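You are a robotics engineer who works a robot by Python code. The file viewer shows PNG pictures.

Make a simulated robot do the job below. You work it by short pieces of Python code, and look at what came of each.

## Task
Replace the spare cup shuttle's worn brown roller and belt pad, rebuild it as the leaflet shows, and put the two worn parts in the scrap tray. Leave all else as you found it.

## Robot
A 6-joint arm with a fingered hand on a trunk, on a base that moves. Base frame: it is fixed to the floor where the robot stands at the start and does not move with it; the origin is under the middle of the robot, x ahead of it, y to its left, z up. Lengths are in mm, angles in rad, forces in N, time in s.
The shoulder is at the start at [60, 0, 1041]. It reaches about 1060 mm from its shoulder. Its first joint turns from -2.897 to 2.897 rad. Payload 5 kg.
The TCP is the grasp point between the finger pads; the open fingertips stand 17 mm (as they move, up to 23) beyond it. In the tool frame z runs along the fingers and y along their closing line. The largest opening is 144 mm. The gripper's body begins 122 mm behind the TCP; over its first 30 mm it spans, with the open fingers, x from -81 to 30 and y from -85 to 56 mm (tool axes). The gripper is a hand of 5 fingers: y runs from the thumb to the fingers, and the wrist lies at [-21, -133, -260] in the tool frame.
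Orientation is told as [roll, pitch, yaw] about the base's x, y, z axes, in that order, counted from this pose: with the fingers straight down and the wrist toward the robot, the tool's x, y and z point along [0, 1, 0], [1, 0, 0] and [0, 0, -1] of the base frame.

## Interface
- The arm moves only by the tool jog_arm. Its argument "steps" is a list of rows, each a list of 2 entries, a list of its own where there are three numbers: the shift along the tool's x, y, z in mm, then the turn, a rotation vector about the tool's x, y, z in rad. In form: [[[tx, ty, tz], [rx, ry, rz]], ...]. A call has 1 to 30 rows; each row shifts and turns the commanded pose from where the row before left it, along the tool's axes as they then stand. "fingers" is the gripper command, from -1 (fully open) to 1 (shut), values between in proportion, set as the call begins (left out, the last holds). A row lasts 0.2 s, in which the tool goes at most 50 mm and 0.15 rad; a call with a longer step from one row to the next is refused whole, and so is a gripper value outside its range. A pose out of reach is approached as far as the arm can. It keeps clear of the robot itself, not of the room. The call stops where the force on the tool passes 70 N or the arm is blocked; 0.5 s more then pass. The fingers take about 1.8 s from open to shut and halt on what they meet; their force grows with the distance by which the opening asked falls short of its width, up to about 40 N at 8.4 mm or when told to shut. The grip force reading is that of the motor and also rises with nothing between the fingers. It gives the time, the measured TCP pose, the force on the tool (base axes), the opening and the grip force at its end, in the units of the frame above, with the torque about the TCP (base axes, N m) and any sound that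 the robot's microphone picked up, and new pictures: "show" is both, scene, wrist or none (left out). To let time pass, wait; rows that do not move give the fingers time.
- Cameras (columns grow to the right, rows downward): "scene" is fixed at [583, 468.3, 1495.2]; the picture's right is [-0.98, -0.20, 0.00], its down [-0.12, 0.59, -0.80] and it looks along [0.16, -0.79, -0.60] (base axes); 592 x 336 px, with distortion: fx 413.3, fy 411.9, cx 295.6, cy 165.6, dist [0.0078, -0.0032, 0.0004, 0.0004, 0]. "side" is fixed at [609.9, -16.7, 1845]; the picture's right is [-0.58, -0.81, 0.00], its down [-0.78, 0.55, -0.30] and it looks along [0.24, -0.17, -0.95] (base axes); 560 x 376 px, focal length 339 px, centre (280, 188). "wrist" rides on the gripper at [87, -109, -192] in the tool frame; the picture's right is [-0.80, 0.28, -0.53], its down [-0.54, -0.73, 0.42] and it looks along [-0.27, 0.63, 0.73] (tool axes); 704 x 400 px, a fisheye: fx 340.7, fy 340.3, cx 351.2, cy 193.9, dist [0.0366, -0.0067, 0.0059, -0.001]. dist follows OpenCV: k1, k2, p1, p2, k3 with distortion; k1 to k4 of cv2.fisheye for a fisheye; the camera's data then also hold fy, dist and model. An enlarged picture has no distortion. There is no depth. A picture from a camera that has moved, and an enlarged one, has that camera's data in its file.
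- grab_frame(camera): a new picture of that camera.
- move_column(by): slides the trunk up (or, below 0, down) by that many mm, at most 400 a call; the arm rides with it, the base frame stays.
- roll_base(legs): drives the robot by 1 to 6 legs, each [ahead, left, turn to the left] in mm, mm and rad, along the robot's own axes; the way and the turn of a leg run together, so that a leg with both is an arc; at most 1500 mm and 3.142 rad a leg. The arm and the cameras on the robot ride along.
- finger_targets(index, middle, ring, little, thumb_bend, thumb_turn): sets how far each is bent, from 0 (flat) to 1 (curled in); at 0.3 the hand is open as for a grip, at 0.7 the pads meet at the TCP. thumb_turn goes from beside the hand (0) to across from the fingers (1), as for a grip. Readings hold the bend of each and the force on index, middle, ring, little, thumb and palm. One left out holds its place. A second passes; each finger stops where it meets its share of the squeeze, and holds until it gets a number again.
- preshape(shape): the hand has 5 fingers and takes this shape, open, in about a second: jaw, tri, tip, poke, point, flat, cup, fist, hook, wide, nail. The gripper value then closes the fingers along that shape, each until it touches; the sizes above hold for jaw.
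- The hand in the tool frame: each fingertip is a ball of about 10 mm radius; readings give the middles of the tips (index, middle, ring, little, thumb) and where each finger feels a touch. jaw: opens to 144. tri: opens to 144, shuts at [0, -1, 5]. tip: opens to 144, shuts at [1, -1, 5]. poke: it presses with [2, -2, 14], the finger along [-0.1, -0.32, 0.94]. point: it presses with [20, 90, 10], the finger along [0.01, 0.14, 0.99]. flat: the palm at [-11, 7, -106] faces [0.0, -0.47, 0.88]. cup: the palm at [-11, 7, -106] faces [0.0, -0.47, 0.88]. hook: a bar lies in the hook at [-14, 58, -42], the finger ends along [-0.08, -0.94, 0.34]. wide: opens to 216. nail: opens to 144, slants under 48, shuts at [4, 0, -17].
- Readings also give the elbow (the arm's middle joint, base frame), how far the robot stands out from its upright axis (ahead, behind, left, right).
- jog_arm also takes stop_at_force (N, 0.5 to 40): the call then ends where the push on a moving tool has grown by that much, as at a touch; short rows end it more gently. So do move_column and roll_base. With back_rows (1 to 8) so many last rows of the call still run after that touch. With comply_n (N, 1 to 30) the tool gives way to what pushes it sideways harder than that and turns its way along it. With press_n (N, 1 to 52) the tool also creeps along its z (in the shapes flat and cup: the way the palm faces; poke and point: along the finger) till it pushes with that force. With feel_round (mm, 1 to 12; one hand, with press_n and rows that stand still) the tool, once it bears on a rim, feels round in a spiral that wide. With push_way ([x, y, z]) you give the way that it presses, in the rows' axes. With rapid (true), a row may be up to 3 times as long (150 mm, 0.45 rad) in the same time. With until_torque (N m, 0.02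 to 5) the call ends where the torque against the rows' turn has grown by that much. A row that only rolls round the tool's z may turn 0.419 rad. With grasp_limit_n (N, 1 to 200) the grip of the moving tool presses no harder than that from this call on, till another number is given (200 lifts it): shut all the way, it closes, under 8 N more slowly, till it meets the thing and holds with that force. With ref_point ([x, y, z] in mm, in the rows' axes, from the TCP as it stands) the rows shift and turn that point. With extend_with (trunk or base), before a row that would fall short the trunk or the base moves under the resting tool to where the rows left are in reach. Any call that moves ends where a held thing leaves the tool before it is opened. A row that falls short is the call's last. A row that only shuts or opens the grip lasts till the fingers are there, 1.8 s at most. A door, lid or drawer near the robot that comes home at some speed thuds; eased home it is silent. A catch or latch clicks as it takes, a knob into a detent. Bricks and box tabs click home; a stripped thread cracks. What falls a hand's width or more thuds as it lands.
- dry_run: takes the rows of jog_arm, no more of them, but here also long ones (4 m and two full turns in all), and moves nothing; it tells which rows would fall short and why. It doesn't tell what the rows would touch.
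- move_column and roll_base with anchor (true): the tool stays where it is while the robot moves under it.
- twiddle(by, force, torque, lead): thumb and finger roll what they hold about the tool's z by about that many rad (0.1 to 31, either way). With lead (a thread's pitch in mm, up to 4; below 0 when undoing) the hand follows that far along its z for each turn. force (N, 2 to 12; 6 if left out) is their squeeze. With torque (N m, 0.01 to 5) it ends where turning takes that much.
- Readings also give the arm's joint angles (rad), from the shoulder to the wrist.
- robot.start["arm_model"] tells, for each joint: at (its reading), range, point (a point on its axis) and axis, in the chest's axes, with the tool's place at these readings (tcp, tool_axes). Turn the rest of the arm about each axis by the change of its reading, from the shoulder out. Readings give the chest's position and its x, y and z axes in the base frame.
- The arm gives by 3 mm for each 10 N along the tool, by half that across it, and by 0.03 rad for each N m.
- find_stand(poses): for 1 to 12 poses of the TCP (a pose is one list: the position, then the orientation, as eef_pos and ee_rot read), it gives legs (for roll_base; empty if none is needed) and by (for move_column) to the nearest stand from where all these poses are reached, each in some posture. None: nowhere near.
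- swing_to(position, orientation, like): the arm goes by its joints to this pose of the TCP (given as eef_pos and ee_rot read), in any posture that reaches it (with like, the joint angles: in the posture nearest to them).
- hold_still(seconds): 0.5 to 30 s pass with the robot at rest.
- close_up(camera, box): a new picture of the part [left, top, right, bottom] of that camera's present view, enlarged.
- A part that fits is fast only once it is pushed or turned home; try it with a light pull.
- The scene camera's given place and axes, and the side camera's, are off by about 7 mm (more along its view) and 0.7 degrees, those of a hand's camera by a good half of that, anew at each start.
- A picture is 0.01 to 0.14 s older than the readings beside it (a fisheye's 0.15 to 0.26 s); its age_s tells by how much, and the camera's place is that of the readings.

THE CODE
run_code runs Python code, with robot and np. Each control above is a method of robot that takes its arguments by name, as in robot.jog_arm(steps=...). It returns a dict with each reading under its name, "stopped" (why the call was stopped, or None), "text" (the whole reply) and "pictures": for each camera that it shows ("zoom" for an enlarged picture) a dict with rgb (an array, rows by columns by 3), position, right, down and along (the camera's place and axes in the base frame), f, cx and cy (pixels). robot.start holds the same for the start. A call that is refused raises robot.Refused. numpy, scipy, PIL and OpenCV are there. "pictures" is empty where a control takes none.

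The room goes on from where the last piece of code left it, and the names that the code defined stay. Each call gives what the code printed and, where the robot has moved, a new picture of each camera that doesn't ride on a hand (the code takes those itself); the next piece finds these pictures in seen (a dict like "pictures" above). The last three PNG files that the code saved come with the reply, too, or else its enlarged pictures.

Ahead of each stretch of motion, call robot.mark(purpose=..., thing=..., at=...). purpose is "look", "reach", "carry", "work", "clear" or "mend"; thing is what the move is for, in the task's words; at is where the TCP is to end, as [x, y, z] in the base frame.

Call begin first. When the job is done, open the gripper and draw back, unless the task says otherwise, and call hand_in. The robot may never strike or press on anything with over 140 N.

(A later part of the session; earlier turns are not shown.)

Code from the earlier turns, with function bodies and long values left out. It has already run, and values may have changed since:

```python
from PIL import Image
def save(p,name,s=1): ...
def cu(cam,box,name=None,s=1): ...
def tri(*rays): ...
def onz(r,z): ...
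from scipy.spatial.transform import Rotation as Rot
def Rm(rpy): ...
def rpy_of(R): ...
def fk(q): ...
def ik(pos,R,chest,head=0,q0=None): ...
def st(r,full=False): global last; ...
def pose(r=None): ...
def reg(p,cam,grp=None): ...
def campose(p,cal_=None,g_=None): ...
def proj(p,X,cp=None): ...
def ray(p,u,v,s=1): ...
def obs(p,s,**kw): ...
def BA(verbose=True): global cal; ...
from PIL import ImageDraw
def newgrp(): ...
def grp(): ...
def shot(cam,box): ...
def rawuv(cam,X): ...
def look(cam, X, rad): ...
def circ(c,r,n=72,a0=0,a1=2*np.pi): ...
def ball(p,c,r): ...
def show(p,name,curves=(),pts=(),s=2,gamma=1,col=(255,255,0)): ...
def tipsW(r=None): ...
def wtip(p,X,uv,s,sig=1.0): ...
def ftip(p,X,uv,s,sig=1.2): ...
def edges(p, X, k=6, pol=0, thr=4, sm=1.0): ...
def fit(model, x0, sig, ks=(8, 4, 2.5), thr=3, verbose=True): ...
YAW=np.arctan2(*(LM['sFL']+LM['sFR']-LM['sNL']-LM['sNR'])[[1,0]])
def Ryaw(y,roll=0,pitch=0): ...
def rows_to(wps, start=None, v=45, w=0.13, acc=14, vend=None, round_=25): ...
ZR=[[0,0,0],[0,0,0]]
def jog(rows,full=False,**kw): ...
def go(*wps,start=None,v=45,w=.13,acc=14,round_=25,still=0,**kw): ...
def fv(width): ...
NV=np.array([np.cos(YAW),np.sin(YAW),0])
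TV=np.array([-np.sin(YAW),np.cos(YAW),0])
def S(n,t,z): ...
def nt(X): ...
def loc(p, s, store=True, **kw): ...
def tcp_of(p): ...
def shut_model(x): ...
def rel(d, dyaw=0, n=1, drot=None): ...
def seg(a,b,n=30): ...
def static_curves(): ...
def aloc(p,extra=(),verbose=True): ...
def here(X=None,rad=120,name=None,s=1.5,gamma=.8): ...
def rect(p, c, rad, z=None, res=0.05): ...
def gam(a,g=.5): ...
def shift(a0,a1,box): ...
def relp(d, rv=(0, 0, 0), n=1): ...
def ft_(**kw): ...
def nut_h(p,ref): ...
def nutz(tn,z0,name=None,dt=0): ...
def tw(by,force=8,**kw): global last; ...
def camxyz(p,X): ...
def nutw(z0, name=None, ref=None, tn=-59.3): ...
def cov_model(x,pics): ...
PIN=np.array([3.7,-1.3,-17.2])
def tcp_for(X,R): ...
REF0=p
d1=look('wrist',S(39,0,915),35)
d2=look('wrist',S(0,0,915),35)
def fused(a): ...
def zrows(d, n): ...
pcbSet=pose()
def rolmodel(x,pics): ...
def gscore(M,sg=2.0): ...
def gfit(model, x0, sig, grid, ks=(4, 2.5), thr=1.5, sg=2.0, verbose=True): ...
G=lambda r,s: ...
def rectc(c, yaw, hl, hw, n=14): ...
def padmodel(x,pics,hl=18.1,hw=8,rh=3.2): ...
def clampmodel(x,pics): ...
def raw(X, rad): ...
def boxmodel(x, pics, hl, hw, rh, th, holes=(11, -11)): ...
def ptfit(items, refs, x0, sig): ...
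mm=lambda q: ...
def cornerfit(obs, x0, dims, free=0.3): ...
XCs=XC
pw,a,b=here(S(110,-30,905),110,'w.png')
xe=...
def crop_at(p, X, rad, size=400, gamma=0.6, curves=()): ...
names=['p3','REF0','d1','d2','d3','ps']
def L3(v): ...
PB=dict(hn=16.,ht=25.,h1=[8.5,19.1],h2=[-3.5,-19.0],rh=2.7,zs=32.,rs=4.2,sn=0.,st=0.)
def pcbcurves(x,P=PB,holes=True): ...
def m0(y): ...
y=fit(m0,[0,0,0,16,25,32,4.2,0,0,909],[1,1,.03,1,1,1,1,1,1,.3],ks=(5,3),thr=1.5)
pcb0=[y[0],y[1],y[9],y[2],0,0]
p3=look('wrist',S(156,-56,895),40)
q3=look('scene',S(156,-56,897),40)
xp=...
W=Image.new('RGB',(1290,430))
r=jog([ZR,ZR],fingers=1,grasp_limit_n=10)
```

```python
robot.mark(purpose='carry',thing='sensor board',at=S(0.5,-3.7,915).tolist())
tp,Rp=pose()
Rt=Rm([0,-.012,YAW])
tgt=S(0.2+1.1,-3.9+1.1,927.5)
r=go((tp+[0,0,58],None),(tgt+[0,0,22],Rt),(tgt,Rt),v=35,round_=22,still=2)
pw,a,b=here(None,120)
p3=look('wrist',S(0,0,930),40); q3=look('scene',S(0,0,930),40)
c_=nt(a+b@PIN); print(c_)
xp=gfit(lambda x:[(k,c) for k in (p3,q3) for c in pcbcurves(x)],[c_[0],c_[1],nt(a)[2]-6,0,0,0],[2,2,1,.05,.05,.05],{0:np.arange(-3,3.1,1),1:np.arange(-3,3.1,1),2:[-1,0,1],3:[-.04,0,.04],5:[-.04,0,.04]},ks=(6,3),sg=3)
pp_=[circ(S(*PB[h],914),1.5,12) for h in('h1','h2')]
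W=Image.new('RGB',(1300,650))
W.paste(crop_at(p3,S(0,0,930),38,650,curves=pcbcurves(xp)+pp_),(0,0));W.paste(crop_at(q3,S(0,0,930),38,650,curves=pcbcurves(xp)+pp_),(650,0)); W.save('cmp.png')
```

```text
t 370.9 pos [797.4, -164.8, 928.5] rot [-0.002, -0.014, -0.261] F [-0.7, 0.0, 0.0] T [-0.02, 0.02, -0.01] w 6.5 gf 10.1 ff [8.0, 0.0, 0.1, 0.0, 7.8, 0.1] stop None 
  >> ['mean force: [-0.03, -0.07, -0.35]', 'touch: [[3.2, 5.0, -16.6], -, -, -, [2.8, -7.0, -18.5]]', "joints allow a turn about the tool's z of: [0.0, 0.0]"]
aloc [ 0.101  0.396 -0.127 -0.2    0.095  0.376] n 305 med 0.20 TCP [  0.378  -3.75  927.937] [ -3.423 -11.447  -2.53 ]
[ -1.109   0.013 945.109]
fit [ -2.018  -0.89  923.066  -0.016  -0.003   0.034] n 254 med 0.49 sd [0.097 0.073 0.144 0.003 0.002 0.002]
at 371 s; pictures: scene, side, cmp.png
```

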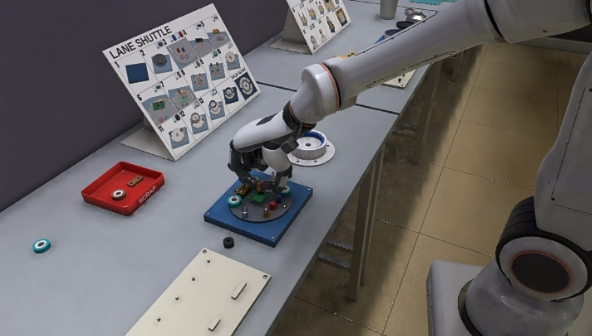

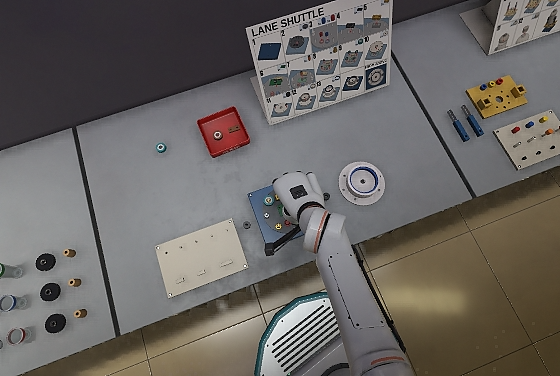

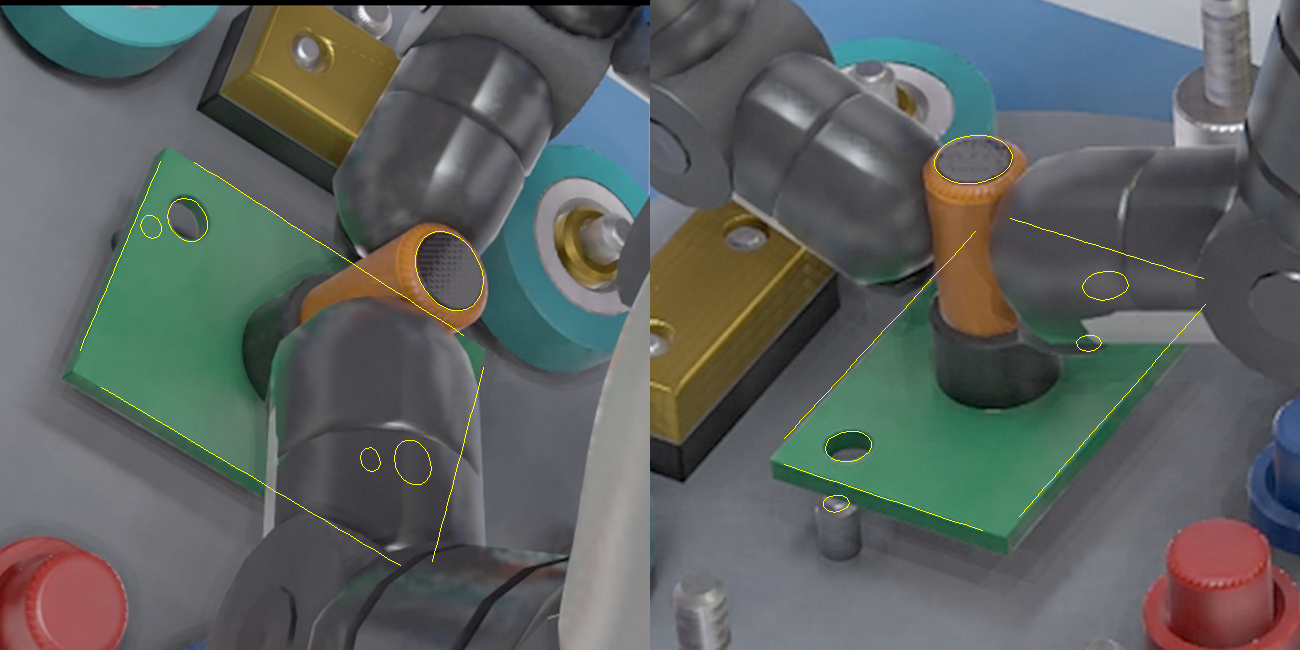

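```python
ref=b.T@(S(*xp[:3])-a)
r=jog(relp((1.9,.8,-5),(0,-.028,.016),n=2)+[ZR,ZR],ref_point=ref.round(2).tolist())
def pcbcheck(x0):
    global pw,a,b,p3,q3
    pw,a,b=here(None,120)
    p3=look('wrist',S(0,0,925),40); q3=look('scene',S(0,0,925),40)
    x=gfit(lambda x:[(k,c) for k in (p3,q3) for c in pcbcurves(x)],x0,[2,2,1,.05,.05,.05],{0:np.arange(-1.5,1.6,.5),1:np.arange(-1.5,1.6,.5),2:[-1,0,1],3:[-.02,0,.02]},ks=(5,3),sg=3)
    W=Image.new('RGB',(1300,650))
    W.paste(crop_at(p3,S(0,0,925),38,650,curves=pcbcurves(x)+pp_),(0,0));W.paste(crop_at(q3,S(0,0,925),38,650,curves=pcbcurves(x)+pp_),(650,0)); W.save('cmp.png'); return x
xp=pcbcheck([-.1,-.1,918,0,0,.006])
```

```text
t 371.8 pos [797.9, -165.6, 924.2] rot [-0.005, -0.037, -0.245] F [0.7, -0.4, -0.4] T [0.0, -0.01, 0.06] w 6.5 gf 9.5 ff [7.8, 0.0, 0.1, 0.1, 7.8, 0.0] stop None 
  >> ['mean force: [0.14, 0.1, -0.12]', 'touch: [[3.3, 5.1, -16.5], -, -, -, [3.3, -6.8, -18.3]]', "joints allow a turn about the tool's z of: [0.0, 0.0]"]
aloc [-0.327  0.449 -0.941 -0.389  0.715  0.276] n 305 med 0.21 TCP [  2.169  -3.975 923.104] [ -7.535 -37.9    12.149]
fit [  0.474  -1.434 917.247   0.005  -0.003   0.007] n 270 med 0.48 sd [0.1   0.071 0.139 0.003 0.002 0.002]
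at 372 s; pictures: scene, side, cmp.png
```

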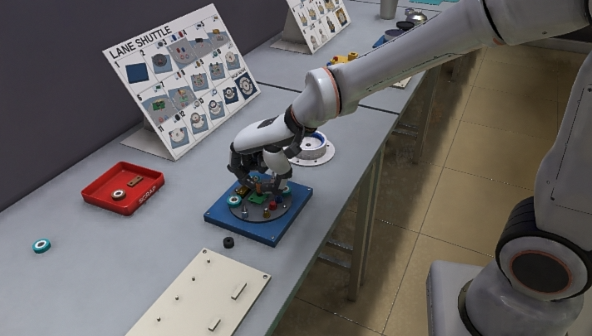

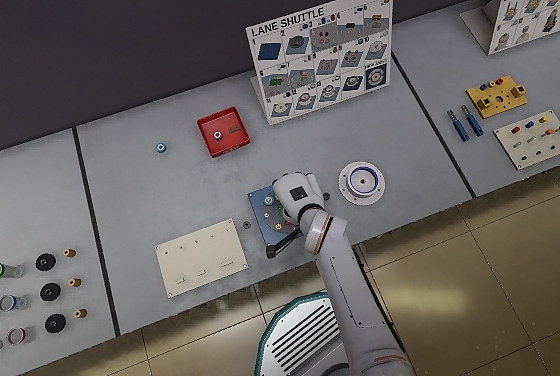

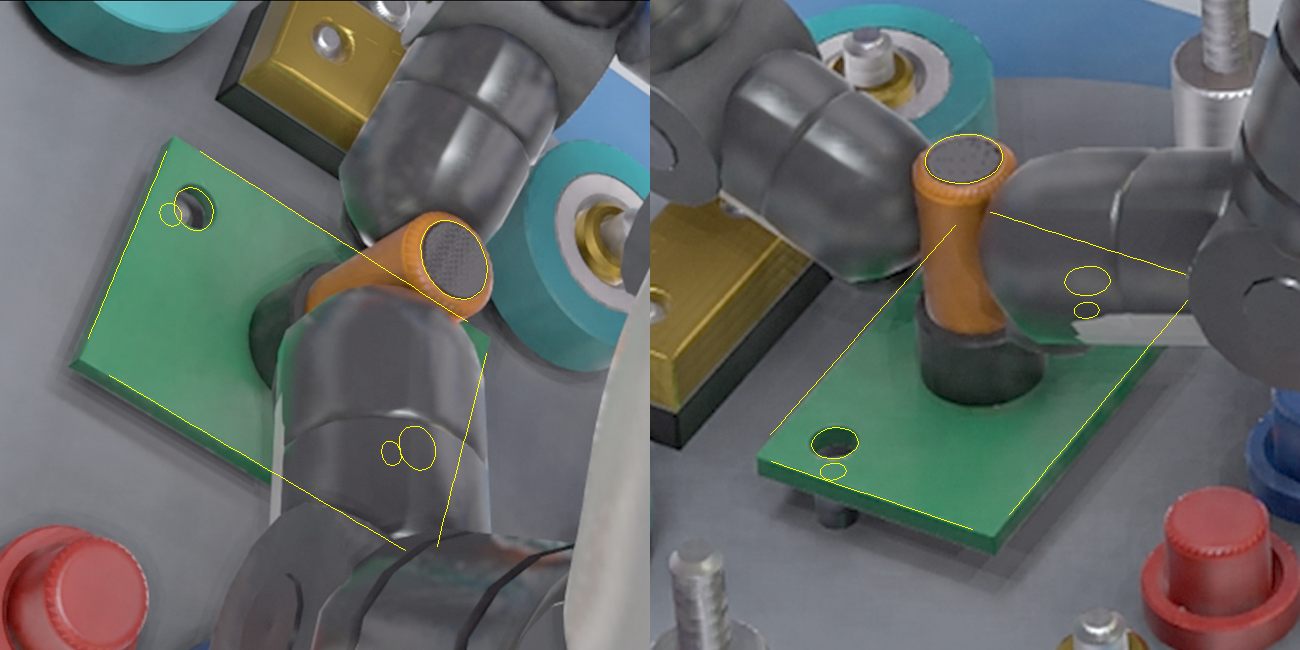

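```python
r=jog(relp((-.5,1.1,0))+relp((0,0,-9),n=9),stop_at_force=2.5)
xp=pcbcheck([-.1,-.2,nt(pose()[0])[2]-6.5,0,0,.006])
```

```text
t 374.6 pos [798.5, -162.7, 915.4] rot [-0.005, -0.039, -0.245] F [-0.6, -1.2, 2.8] T [0.0, 0.02, 0.01] w 6.5 gf 10.4 ff [8.1, 0.0, 0.0, 0.1, 8.5, 0.0] stop stopped in row 10: the force on the tool changed by as much as was asked; the commanded pose now lies on the row's line, as far along as the tool got 
  >> ['touch: [[3.0, 5.0, -15.8], -, -, -, [1.6, -6.7, -18.3]]', "joints allow a turn about the tool's z of: [0.0, 0.0]"]
aloc [ 0.489  1.091 -1.387 -0.268 -0.12   0.136] n 295 med 0.25 TCP [  1.488  -2.016 914.643] [ -4.896 -36.334  12.879]
fit [ -1.232   1.189 910.759  -0.008  -0.004   0.005] n 266 med 0.59 sd [0.127 0.1   0.184 0.004 0.003 0.002]
at 375 s; pictures: scene, side, cmp.png
```

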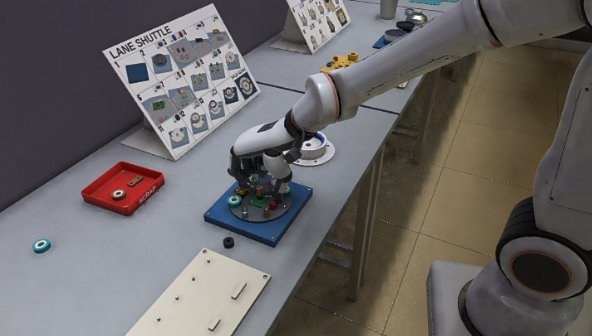

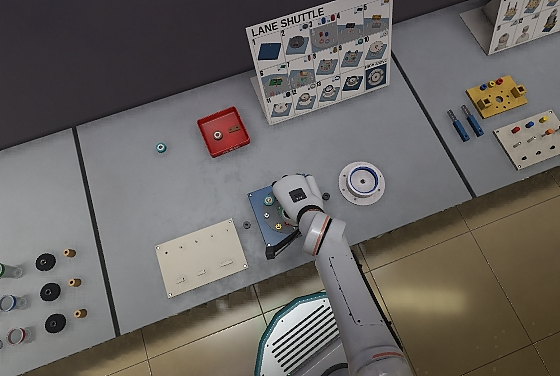

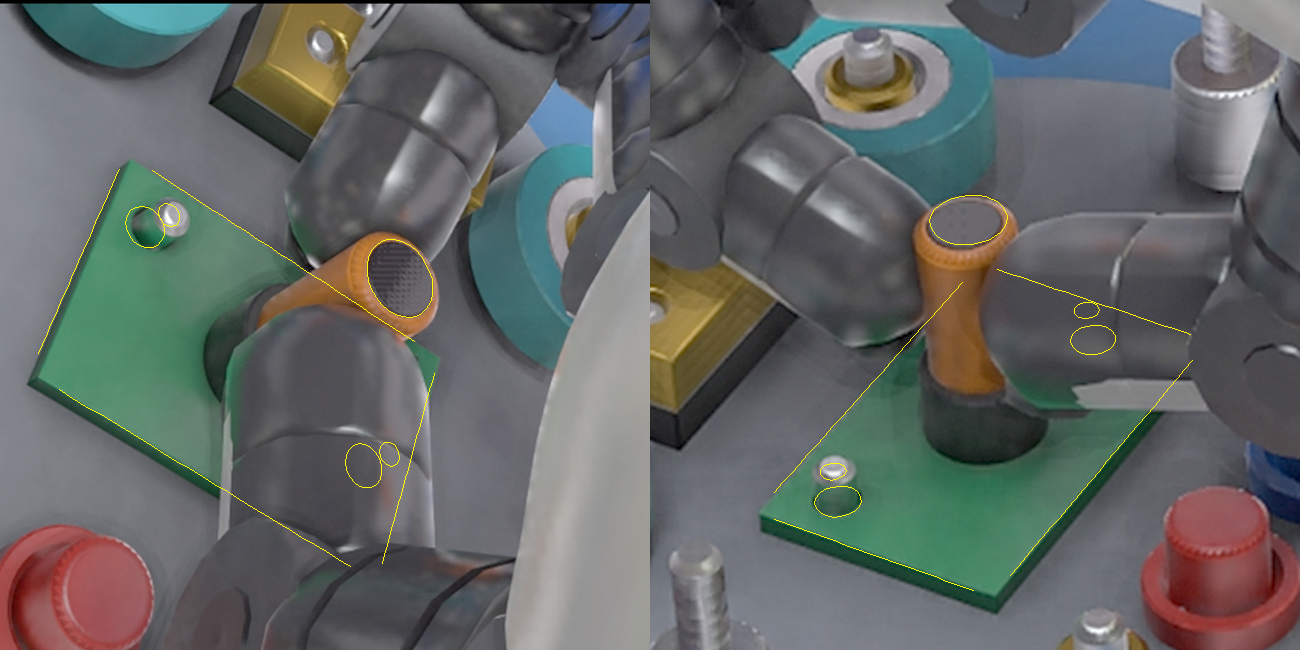

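```python
robot.mark(purpose='clear',thing='sensor board',at=S(1.5,-2,945).tolist())
r=jog([ZR,ZR],fingers=fv(20))
r=jog(zrows((0,0,30),3))
RL=Rm([-.12,-.02,YAW])
rolX=S(324.5,290.4,891.9)
tgt=tcp_for(rolX+[0,0,22],RL)+[1,1,0]
tp,Rp=pose()
rows=rows_to([(tp+L3([25,22,10]),None),(tgt+L3([-25,-22,35]),RL),(tgt,RL)],v=45,round_=40)+[ZR,ZR]
print(len(rows),robot.dry_run(steps=rows)['text'][:300])
robot.mark(purpose='reach',thing='new roller',at=tcp_for(rolX,RL).tolist())
r=jog(rows,fingers=fv(42))
XC=XCs
p3,a,b=raw(rolX,45); q3=look('scene',rolX,45)
xr=gfit(lambda x:rolmodel(x,[p3,q3]),[324.5,290.4,891.8,0,0],[3,3,1,.002,.002],{0:np.arange(-5,5.1,1),1:np.arange(-5,5.1,1)},ks=(6,3),sg=3)
xw=gfit(lambda x:rolmodel(x,[p3]),[324.5,290.4,891.9,0,0],[3,3,.05,.002,.002],{0:np.arange(-5,5.1,1),1:np.arange(-5,5.1,1)},ks=(6,3),sg=3)
print(nt(a+b@PIN),fused(a))
q4=look('scene',S(0,0,920),40)
x6=gfit(lambda x:[(q4,c) for c in pcbcurves(x)],[0,0,909,0,0,0],[.3,.3,1,.05,.05,.05],{2:[-1,0,1]},ks=(5,3),sg=3)
W=Image.new('RGB',(1300,650))
W.paste(crop_at(p3,rolX,42,650,curves=[c for k,c in rolmodel(xw,[p3])]),(0,0));W.paste(crop_at(q3,rolX+[0,0,15],42,650,curves=[c for k,c in rolmodel(xw,[q3])]),(650,0)); W.save('cmp.png')
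show(q4,'s.png',pcbcurves(pcb0),s=1.5,gamma=.7)
```

```text
t 376.3 pos [798.0, -162.6, 915.6] rot [-0.005, -0.037, -0.245] F [-0.4, 0.0, -1.4] T [-0.01, -0.02, 0.01] w 20.4 gf 0.1 ff [0.1, 0.0, 0.0, 0.0, 0.0, 0.0] stop None 
  >> ['mean force: [-0.24, -0.27, 0.77]', "joints allow a turn about the tool's z of: [0.0, 0.0]"]
t 377.5 pos [798.2, -162.3, 944.7] rot [-0.005, -0.039, -0.245] F [0.1, -0.7, 0.3] T [0.02, -0.03, 0.01] w 20.4 gf 0.1 ff [0.1, 0.1, 0.0, 0.1, 0.0, 0.0] stop None 
  >> ["joints allow a turn about the tool's z of: [0.0, 0.0]"]
15 every row is in reach
fingertips at the last pose, as now bent (base frame): [[1207.0, 30.0, 914.0], [1177.0, 28.0, 968.0], [1167.0, 7.0, 981.0], [1162.0, -5.0, 992.0], [1165.0, 41.0, 916.0]]
t 381.4 pos [1185.0, 29.9, 899.4] rot [-0.114, -0.018, -0.258] F [0.9, 0.5, -0.2] T [0.04, -0.01, 0.0] w 40.9 gf 0.1 ff [0.1, 0.1, 0.0, 0.0, 0.0, 0.0] stop None 
  >> ['mean force: [0.34, 0.07, -0.1]', "joints allow a turn about the tool's z of: [0.175, -0.524]"]
fit [326.195 290.574 889.486  -0.012  -0.014] n 216 med 0.78 sd [0.21  0.18  0.309 0.01  0.007]
fit [324.733 292.014 891.901  -0.001  -0.001] n 119 med 0.38 sd [0.076 0.073 0.105 0.004 0.004]
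[324.275 290.934 914.762] [325.755 284.99  898.707]
fit [  3.382  -5.648 903.478  -0.009  -0.014   0.004] n 159 med 0.43 sd [1.171 1.73  1.791 0.007 0.004 0.004]
at 381 s; pictures: scene, side, cmp.png, s.png
```

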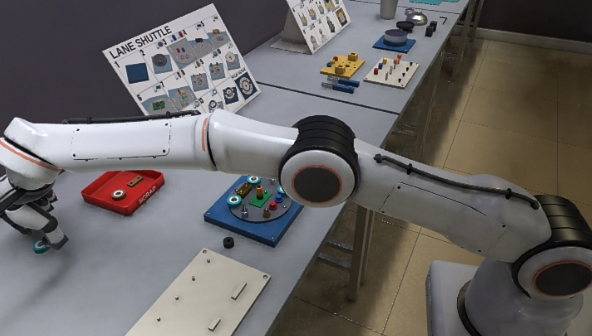

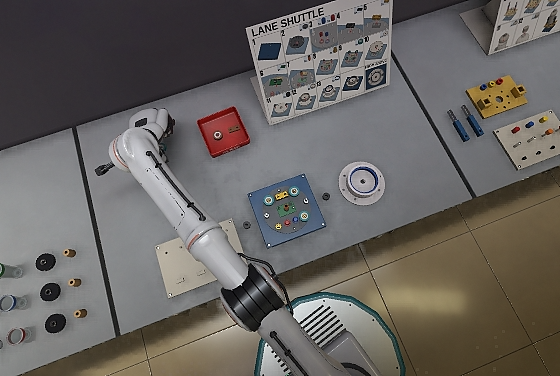

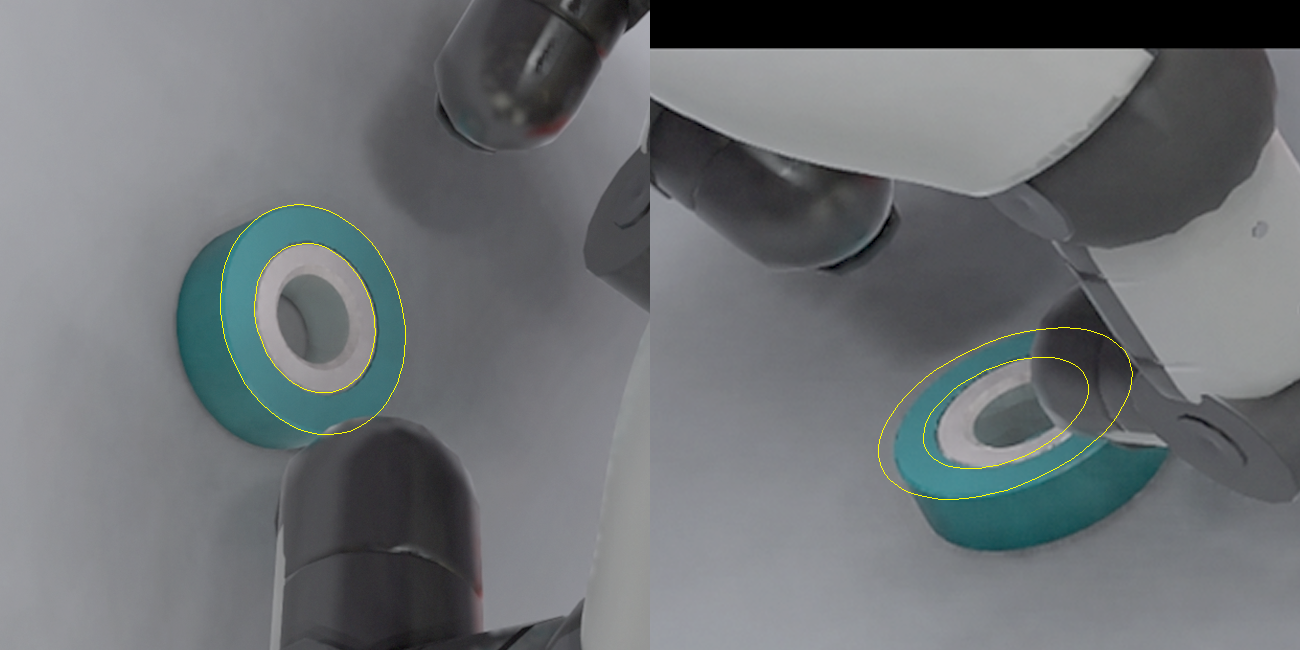

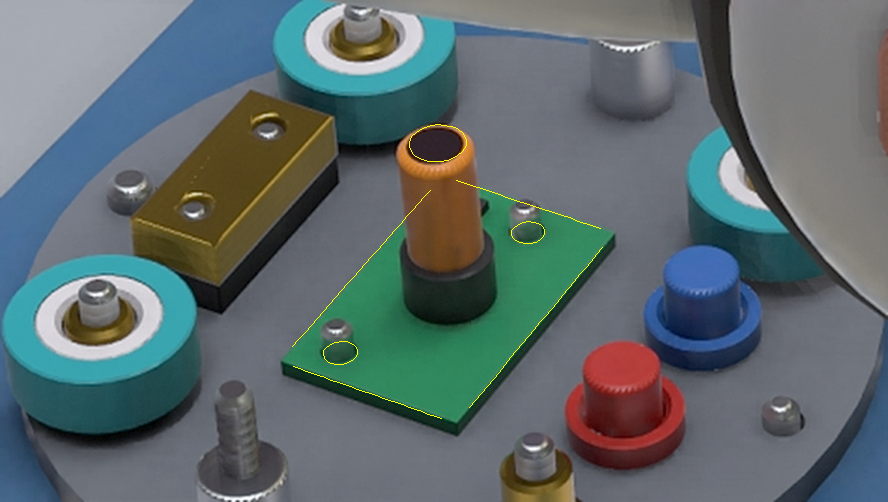

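```python
r=jog(relp((.8,.8,-17),n=2))
r=jog(relp((0,0,-9),n=6),stop_at_force=2)
p3,a,b=raw(rolX,45)
xw=gfit(lambda x:rolmodel(x,[p3]),[324.7,292,891.9,0,0],[3,3,.05,.002,.002],{0:np.arange(-4,4.1,1),1:np.arange(-4,4.1,1)},ks=(6,3),sg=3)
print(nt(a+b@PIN),fused(a)); show(p3,'w.png',[c for k,c in rolmodel(xw,[p3])],s=1.2,gamma=.7)
```

```text
t 382.1 pos [1187.2, 30.2, 882.0] rot [-0.116, -0.018, -0.258] F [-0.6, -0.3, -0.5] T [0.03, -0.01, 0.01] w 40.9 gf 0.1 ff [0.0, 0.0, 0.0, 0.0, 0.1, 0.0] stop None 
  >> ["joints allow a turn about the tool's z of: [0.175, -0.524]"]
t 384.1 pos [1186.9, 31.5, 875.3] rot [-0.114, -0.018, -0.258] F [-0.6, 0.1, 1.6] T [0.03, 0.0, 0.01] w 41.3 gf 0.1 ff [0.4, 0.0, 0.0, 0.1, 0.6, 0.1] stop stopped in row 6: the force on the tool changed by as much as was asked; the commanded pose now lies on the row's line, as far along as the tool got 
  >> ['touch: [[8.1, 26.4, -5.3], -, -, -, [10.5, -25.4, -7.4]]', "joints allow a turn about the tool's z of: [0.175, -0.524]"]
fit [326.305 290.841 891.924  -0.008  -0.001] n 119 med 0.43 sd [0.106 0.1   0.136 0.006 0.004]
[326.173 291.11  891.663] [327.533 285.636 875.006]
at 384 s; pictures: scene, side, w.png
```

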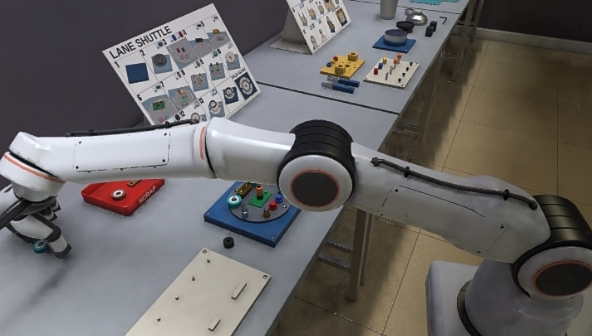

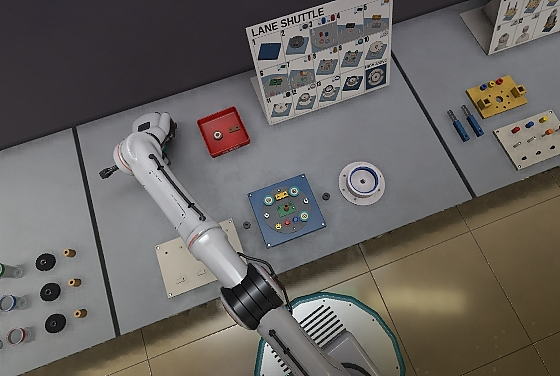

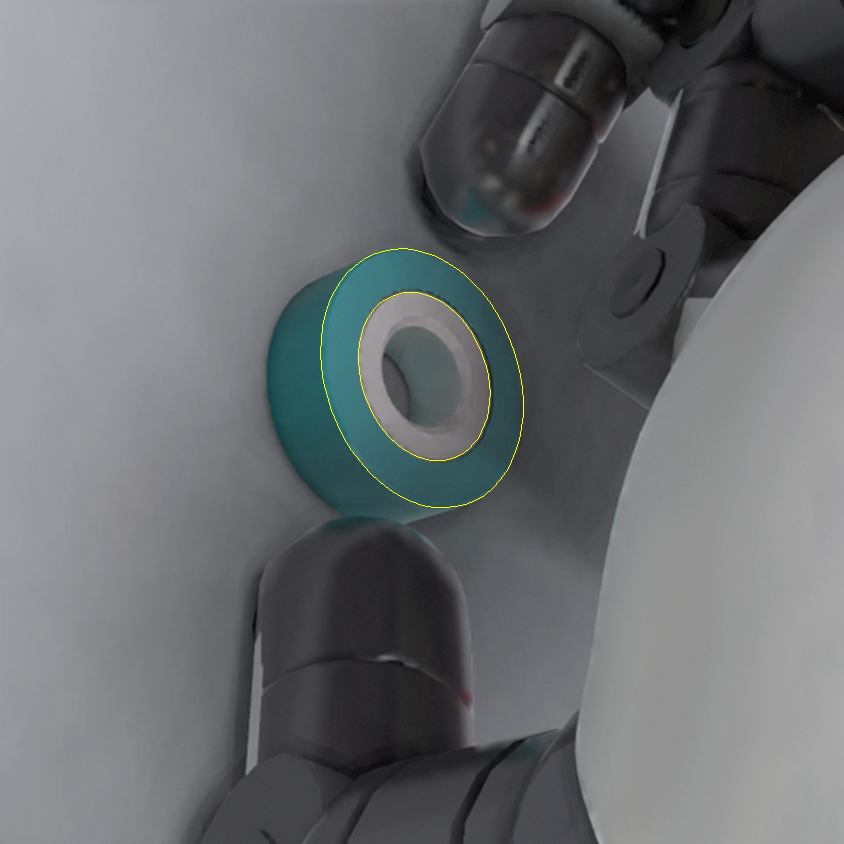

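```python
r=jog([ZR,ZR],fingers=1,grasp_limit_n=10)
print(r['fingertips'])
p3,a,b=raw(rolX,45)
xw=gfit(lambda x:rolmodel(x,[p3]),[326.3,290.8,891.9,0,0],[3,3,.5,.03,.03],{0:np.arange(-4,4.1,1),1:np.arange(-4,4.1,1)},ks=(6,3),sg=3)
print(nt(a+b@PIN),fused(a)); show(p3,'w.png',[c for k,c in rolmodel(xw,[p3])],s=1.2,gamma=.7)
rT=b.T@(S(*xw[:3])-a); print(rT)
```

```text
t 385.0 pos [1187.7, 31.5, 875.3] rot [-0.114, -0.02, -0.258] F [0.1, -0.3, 2.0] T [0.01, -0.04, -0.01] w 25.9 gf 5.0 ff [3.0, 0.1, 0.1, 0.0, 1.3, 0.0] stop None 
  >> ['mean force: [0.41, 0.05, 1.6]', 'touch: [[6.1, 14.7, -9.7], -, -, -, [3.1, -15.7, -16.6]]', "joints allow a turn about the tool's z of: [0.175, -0.524]"]
[[4.4, 22.3, -16.1], [-11.5, -5.9, -66.9], [-35.9, -9.8, -78.3], [-51.4, -12.4, -88.3], [2.7, -25.7, -16.6]]
fit [326.926 291.301 892.099  -0.013   0.004] n 115 med 0.39 sd [0.408 0.367 0.57  0.008 0.008]
[326.359 291.338 891.982] [327.884 285.862 875.134]
[  3.651  -0.731 -17.302]
at 385 s; pictures: scene, side, w.png
```

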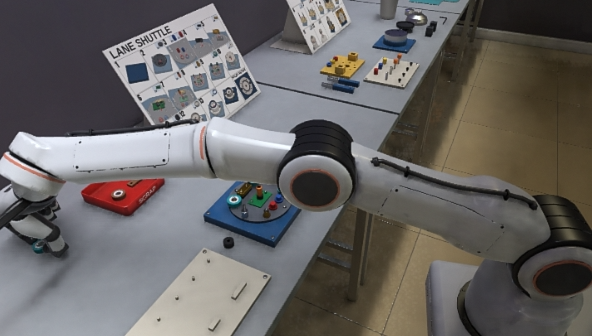

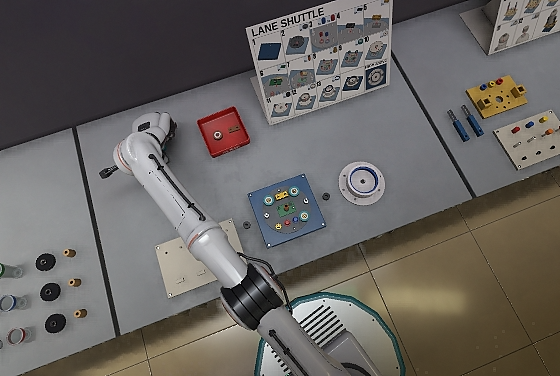

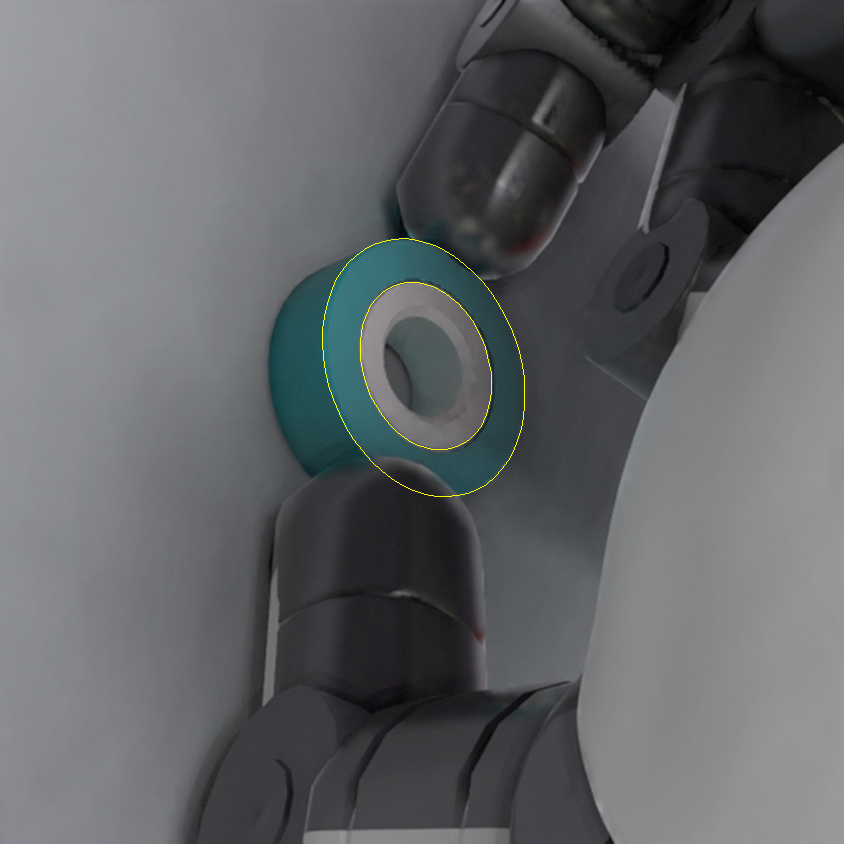

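```python
robot.mark(purpose='carry',thing='new roller',at=(S(-39.2,39.1,920.45)-RL@rT).tolist())
r=jog([ZR,ZR]+relp((0,0,16),n=2))
print(r['fingertips'])
p3,a,b=raw(rolX+[0,0,16],45)
c_=nt(a+b@rT)
xw=gfit(lambda x:rolmodel(x,[p3]),[*c_,0,0],[3,3,1,.05,.05],{0:np.arange(-3,3.1,1),1:np.arange(-3,3.1,1)},ks=(6,3),sg=3)
show(p3,'w.png',[c for k,c in rolmodel(xw,[p3])],s=1.2,gamma=.7)
print(b.T@(S(*xw[:3])-a))
```

```text
t 386.3 pos [1187.7, 30.7, 892.3] rot [-0.114, -0.018, -0.258] F [0.6, -0.1, -0.7] T [-0.01, 0.0, 0.04] w 22.9 gf 10.7 ff [7.6, 0.1, 0.0, 0.0, 7.4, 0.1] stop None 
  >> ['touch: [[4.6, 12.8, -15.9], -, -, -, [3.8, -16.8, -16.4]]', "joints allow a turn about the tool's z of: [0.175, -0.524]"]
[[3.3, 19.6, -15.8], [-12.1, -3.8, -82.4], [-34.8, -6.9, -93.3], [-52.0, -8.8, -100.3], [2.5, -24.9, -18.4]]
fit [328.238 291.997 908.236  -0.009  -0.005] n 102 med 0.47 sd [0.49  0.443 0.702 0.01  0.012]
[  3.943  -1.658 -17.435]
at 386 s; pictures: scene, side, w.png
```

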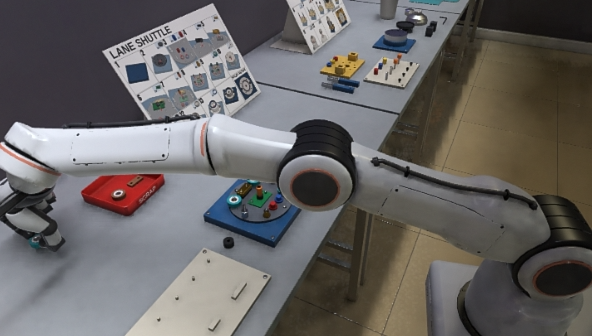

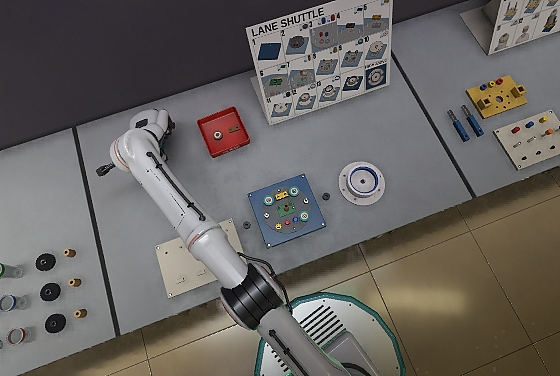

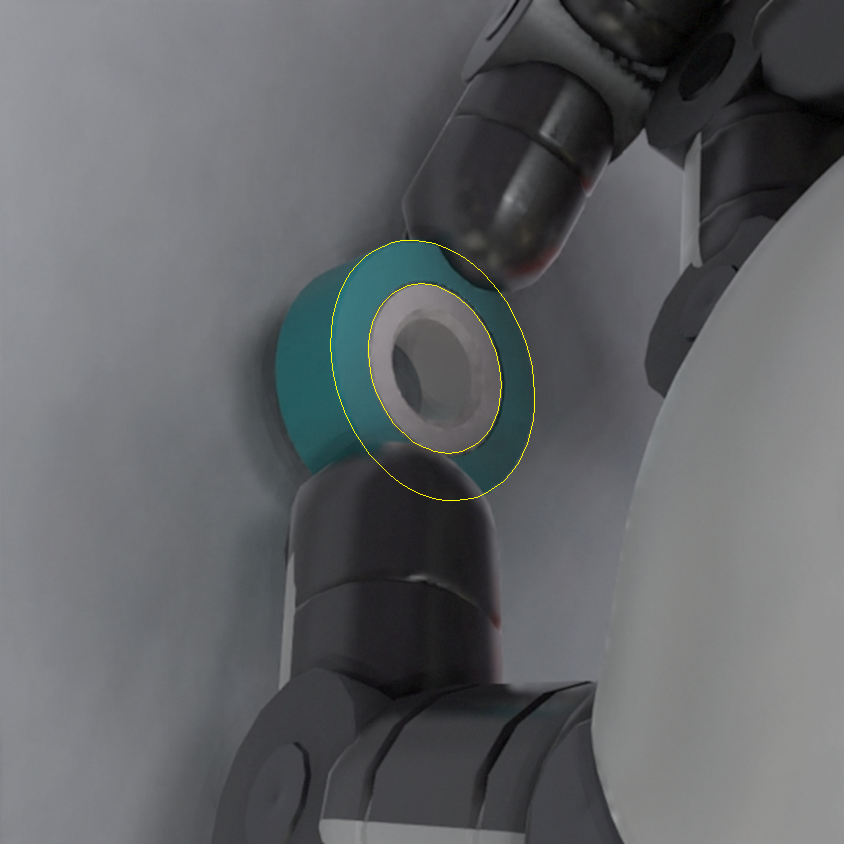

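```python
rT=np.array([3.9,-1.5,-17.4])
tp,Rp=pose()
tgt=S(-39.2+1.1,39.1+1.1,942)-RL@rT
r=go((tp+L3([-30,-20,50]),None),(tgt+[0,0,30],RL),(tgt,RL),v=42,round_=24,still=2)
def rolcheck(x0):
    global pw,a,b,p3,q3
    pw,a,b=here(None,120); X=S(-39,39,x0[2]-8)
    p3=look('wrist',X,40); q3=look('scene',X,55)
    x=gfit(lambda x:rolmodel(x,[p3,q3]),x0,[2,2,1,.05,.05],{0:np.arange(-2,2.1,.5),1:np.arange(-2,2.1,.5),2:[-1,0,1]},ks=(5,3),sg=3)
    bp=[circ(S(-39.2,39.1,926),1.5,12),circ(S(-39.2,39.1,920.5),4.5,20)]
    W=Image.new('RGB',(1300,650))
    W.paste(crop_at(p3,X,38,650,curves=[c for k,c in rolmodel(x,[p3])]+bp),(0,0));W.paste(crop_at(q3,X+L3([12,0,8]),45,650,curves=[c for k,c in rolmodel(x,[p3])]+bp),(650,0)); W.save('cmp.png'); print(nt(a+b@rT)); return x
tp,Rp=pose(); xr=rolcheck([*(nt(tp+Rp@rT)-[1.1,1.1,.3]),0,0])
```

```text
t 387.5 pos [1146.0, 15.0, 936.4] rot [-0.114, -0.023, -0.258] F [-0.5, 0.4, -0.4] T [0.06, 0.0, 0.01] w 5.2 gf 0.0 ff [0.0, 0.1, 0.0, 0.0, 0.1, 0.0] stop stopped in row 5: the held thing left the tool; the commanded pose is now the measured one 
  >> ["joints allow a turn about the tool's z of: [0.698, -0.873]"]
Traceback (most recent call last):
  File "code25", line 12, in here
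    p=look('wrist',S(0,20,925) if X is None else X,rad); a,b=aloc(p)
  File "code12", line 20, in look
    return shot(cam,[max(0,c[0]-h),max(0,c[1]-h),min(W,c[0]+h),min(H,c[1]+h)])
  File "code12", line 8, in shot
    p=cu(cam,[int(round(b)) for b in box]); p['pose']=pose(); p['tips']=np.array(last['fingertips']); return reg(p,cam,grp() if cam=='wrist' else None)
  File "code2", line 3, in cu
    r=robot.close_up(camera=cam,box=box); p=r['pictures']['zoom']
Refused: 507 is not a number from 0 to 400
at 388 s; pictures: scene, side
```

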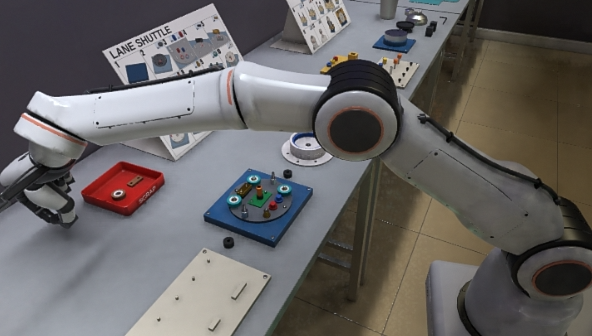

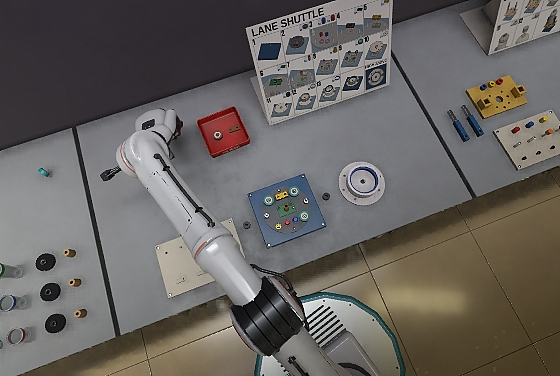

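```python
f1=robot.grab_frame(camera='side'); print(f1['text'][:200])
z1=cu('side',[0,120,110,220]); Image.fromarray(np.asarray(z1['rgb'])).resize((1120,752)).save('z1.png')
f2=robot.grab_frame(camera='wrist'); Image.fromarray(np.asarray(f2['pictures']['wrist']['rgb'])).resize((1408,800)).save('z2.png')
f3=robot.grab_frame(camera='side'); Image.fromarray(np.asarray(f3['pictures']['side']['rgb'])).resize((1120,752)).save('z3.png'); print(f3['text'][:200])
```

```text
taken
taken
at 389 s; pictures: z1.png, z2.png, z3.png
```

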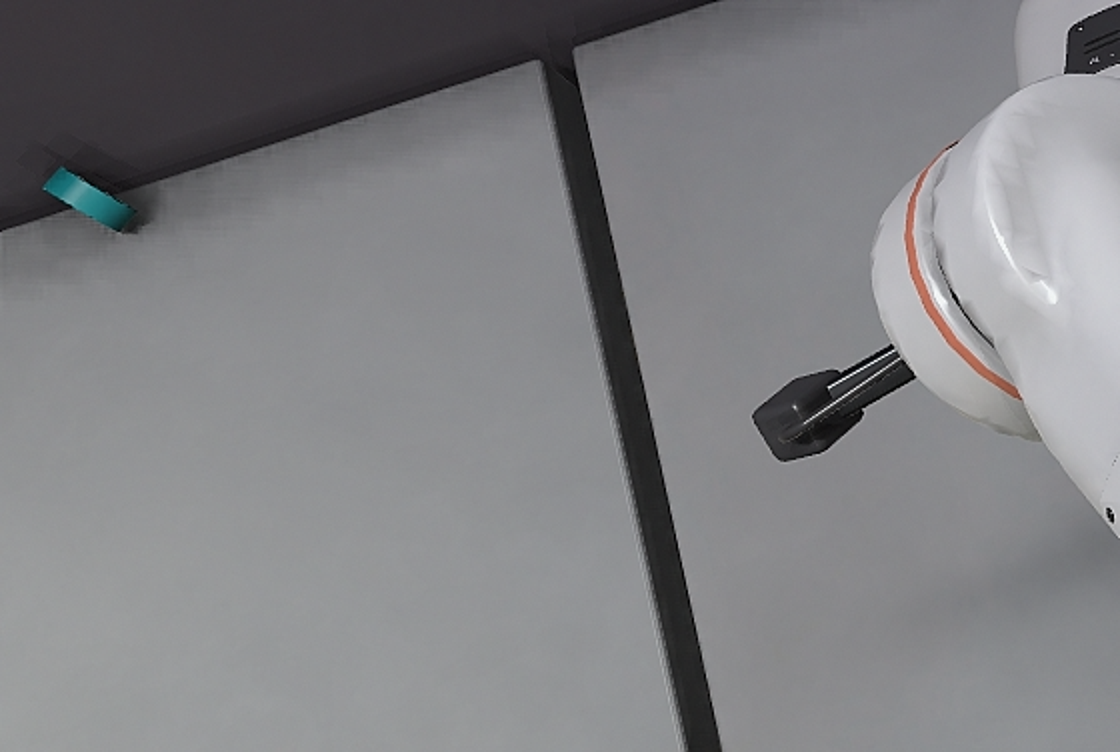

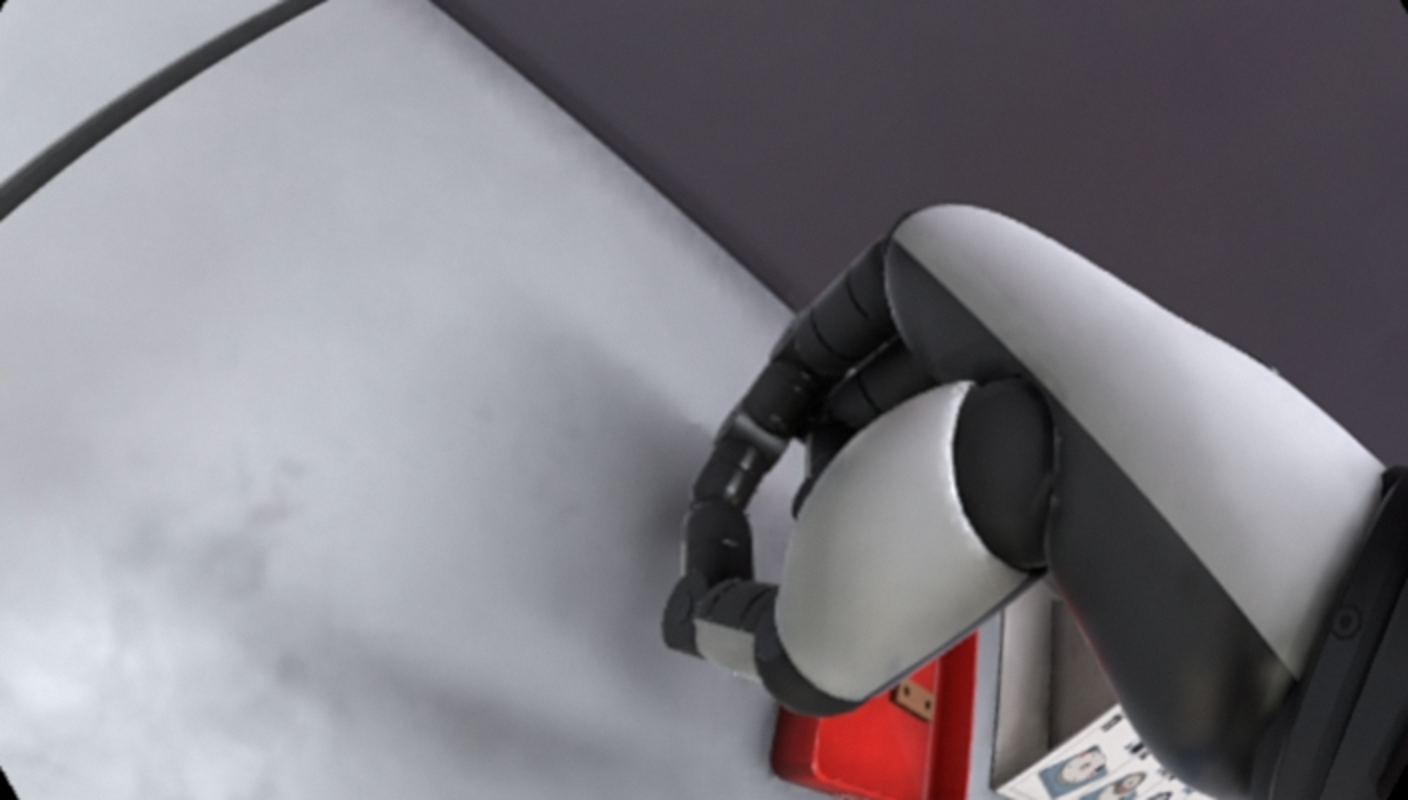

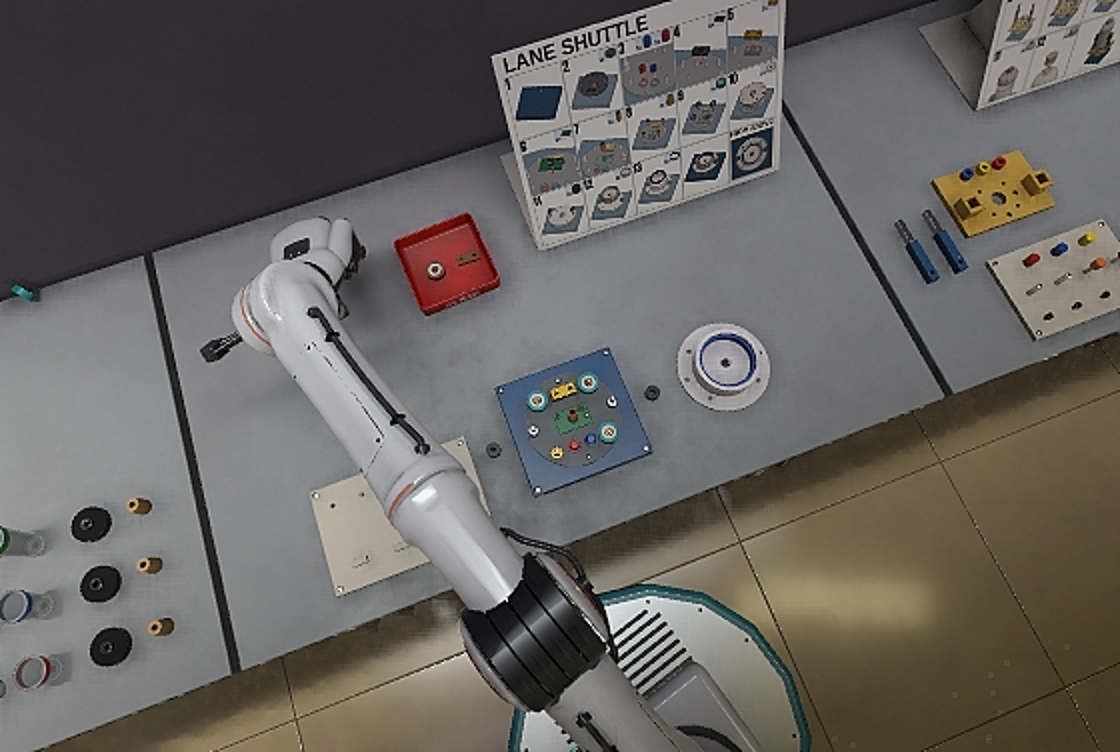

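```python
W=Image.new('RGB',(1120,752))
for i in range(4):
    z1=cu('side',[0,110,130,210]); W.paste(Image.fromarray(np.asarray(z1['rgb'])),(i%2*560,i//2*376))
    if i<3: r=robot.hold_still(seconds=.5); print(r['time_s'],[l for l in r['text'].split('\n') if 'sound' in l]); last=r
W.save('z1.png')
```

```text
389.9 []
390.4 []
390.9 []
at 391 s; pictures: scene, side, z1.png
```

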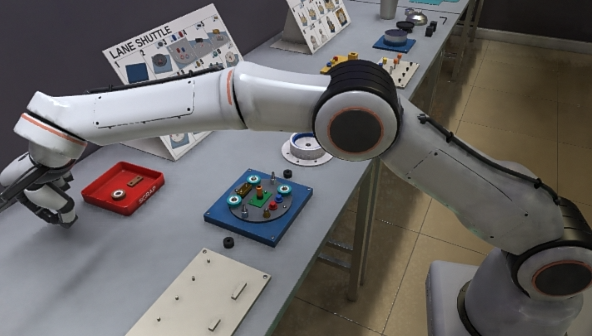

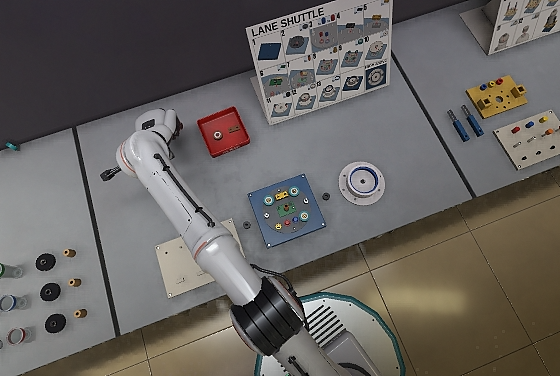

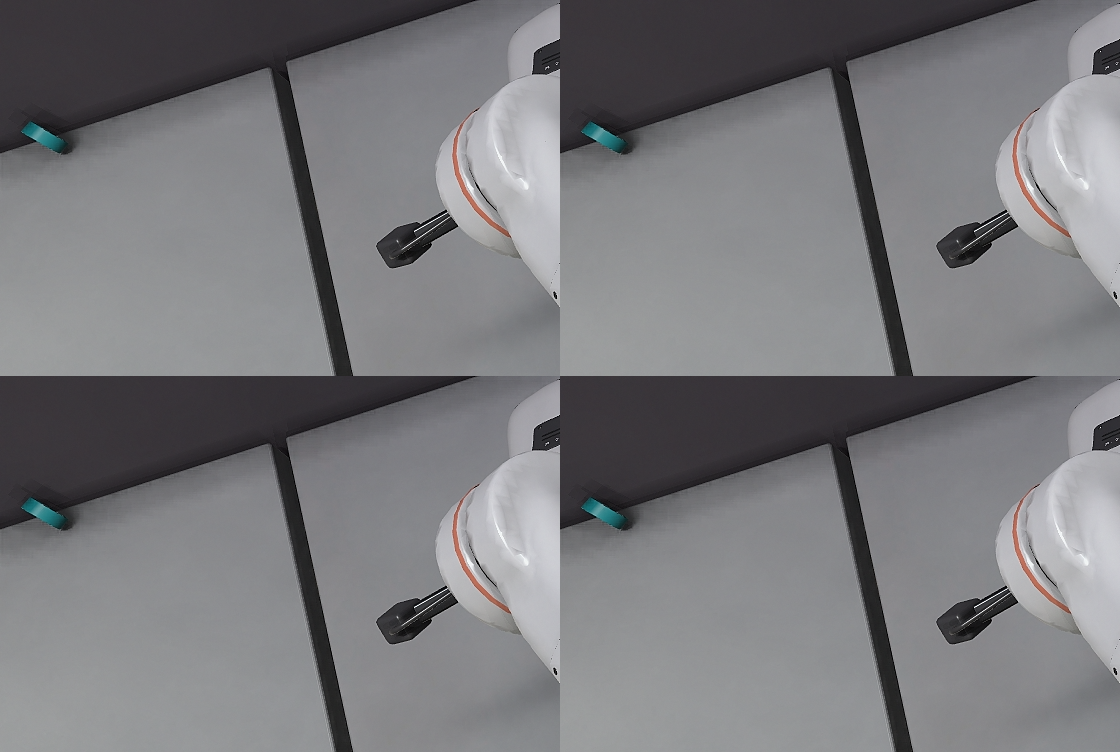

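```python
newgrp()
zr=shot('side',[0,125,60,165]); show(zr,'z1.png',s=2,gamma=.6)
zs=shot('scene',[0,100,240,236]); show(zs,'z2.png',s=2,gamma=.5)
zt=shot('scene',[200,0,500,170]); show(zt,'z3.png',s=2,gamma=.5)
```

```text
at 391 s; pictures: z1.png, z2.png, z3.png
```

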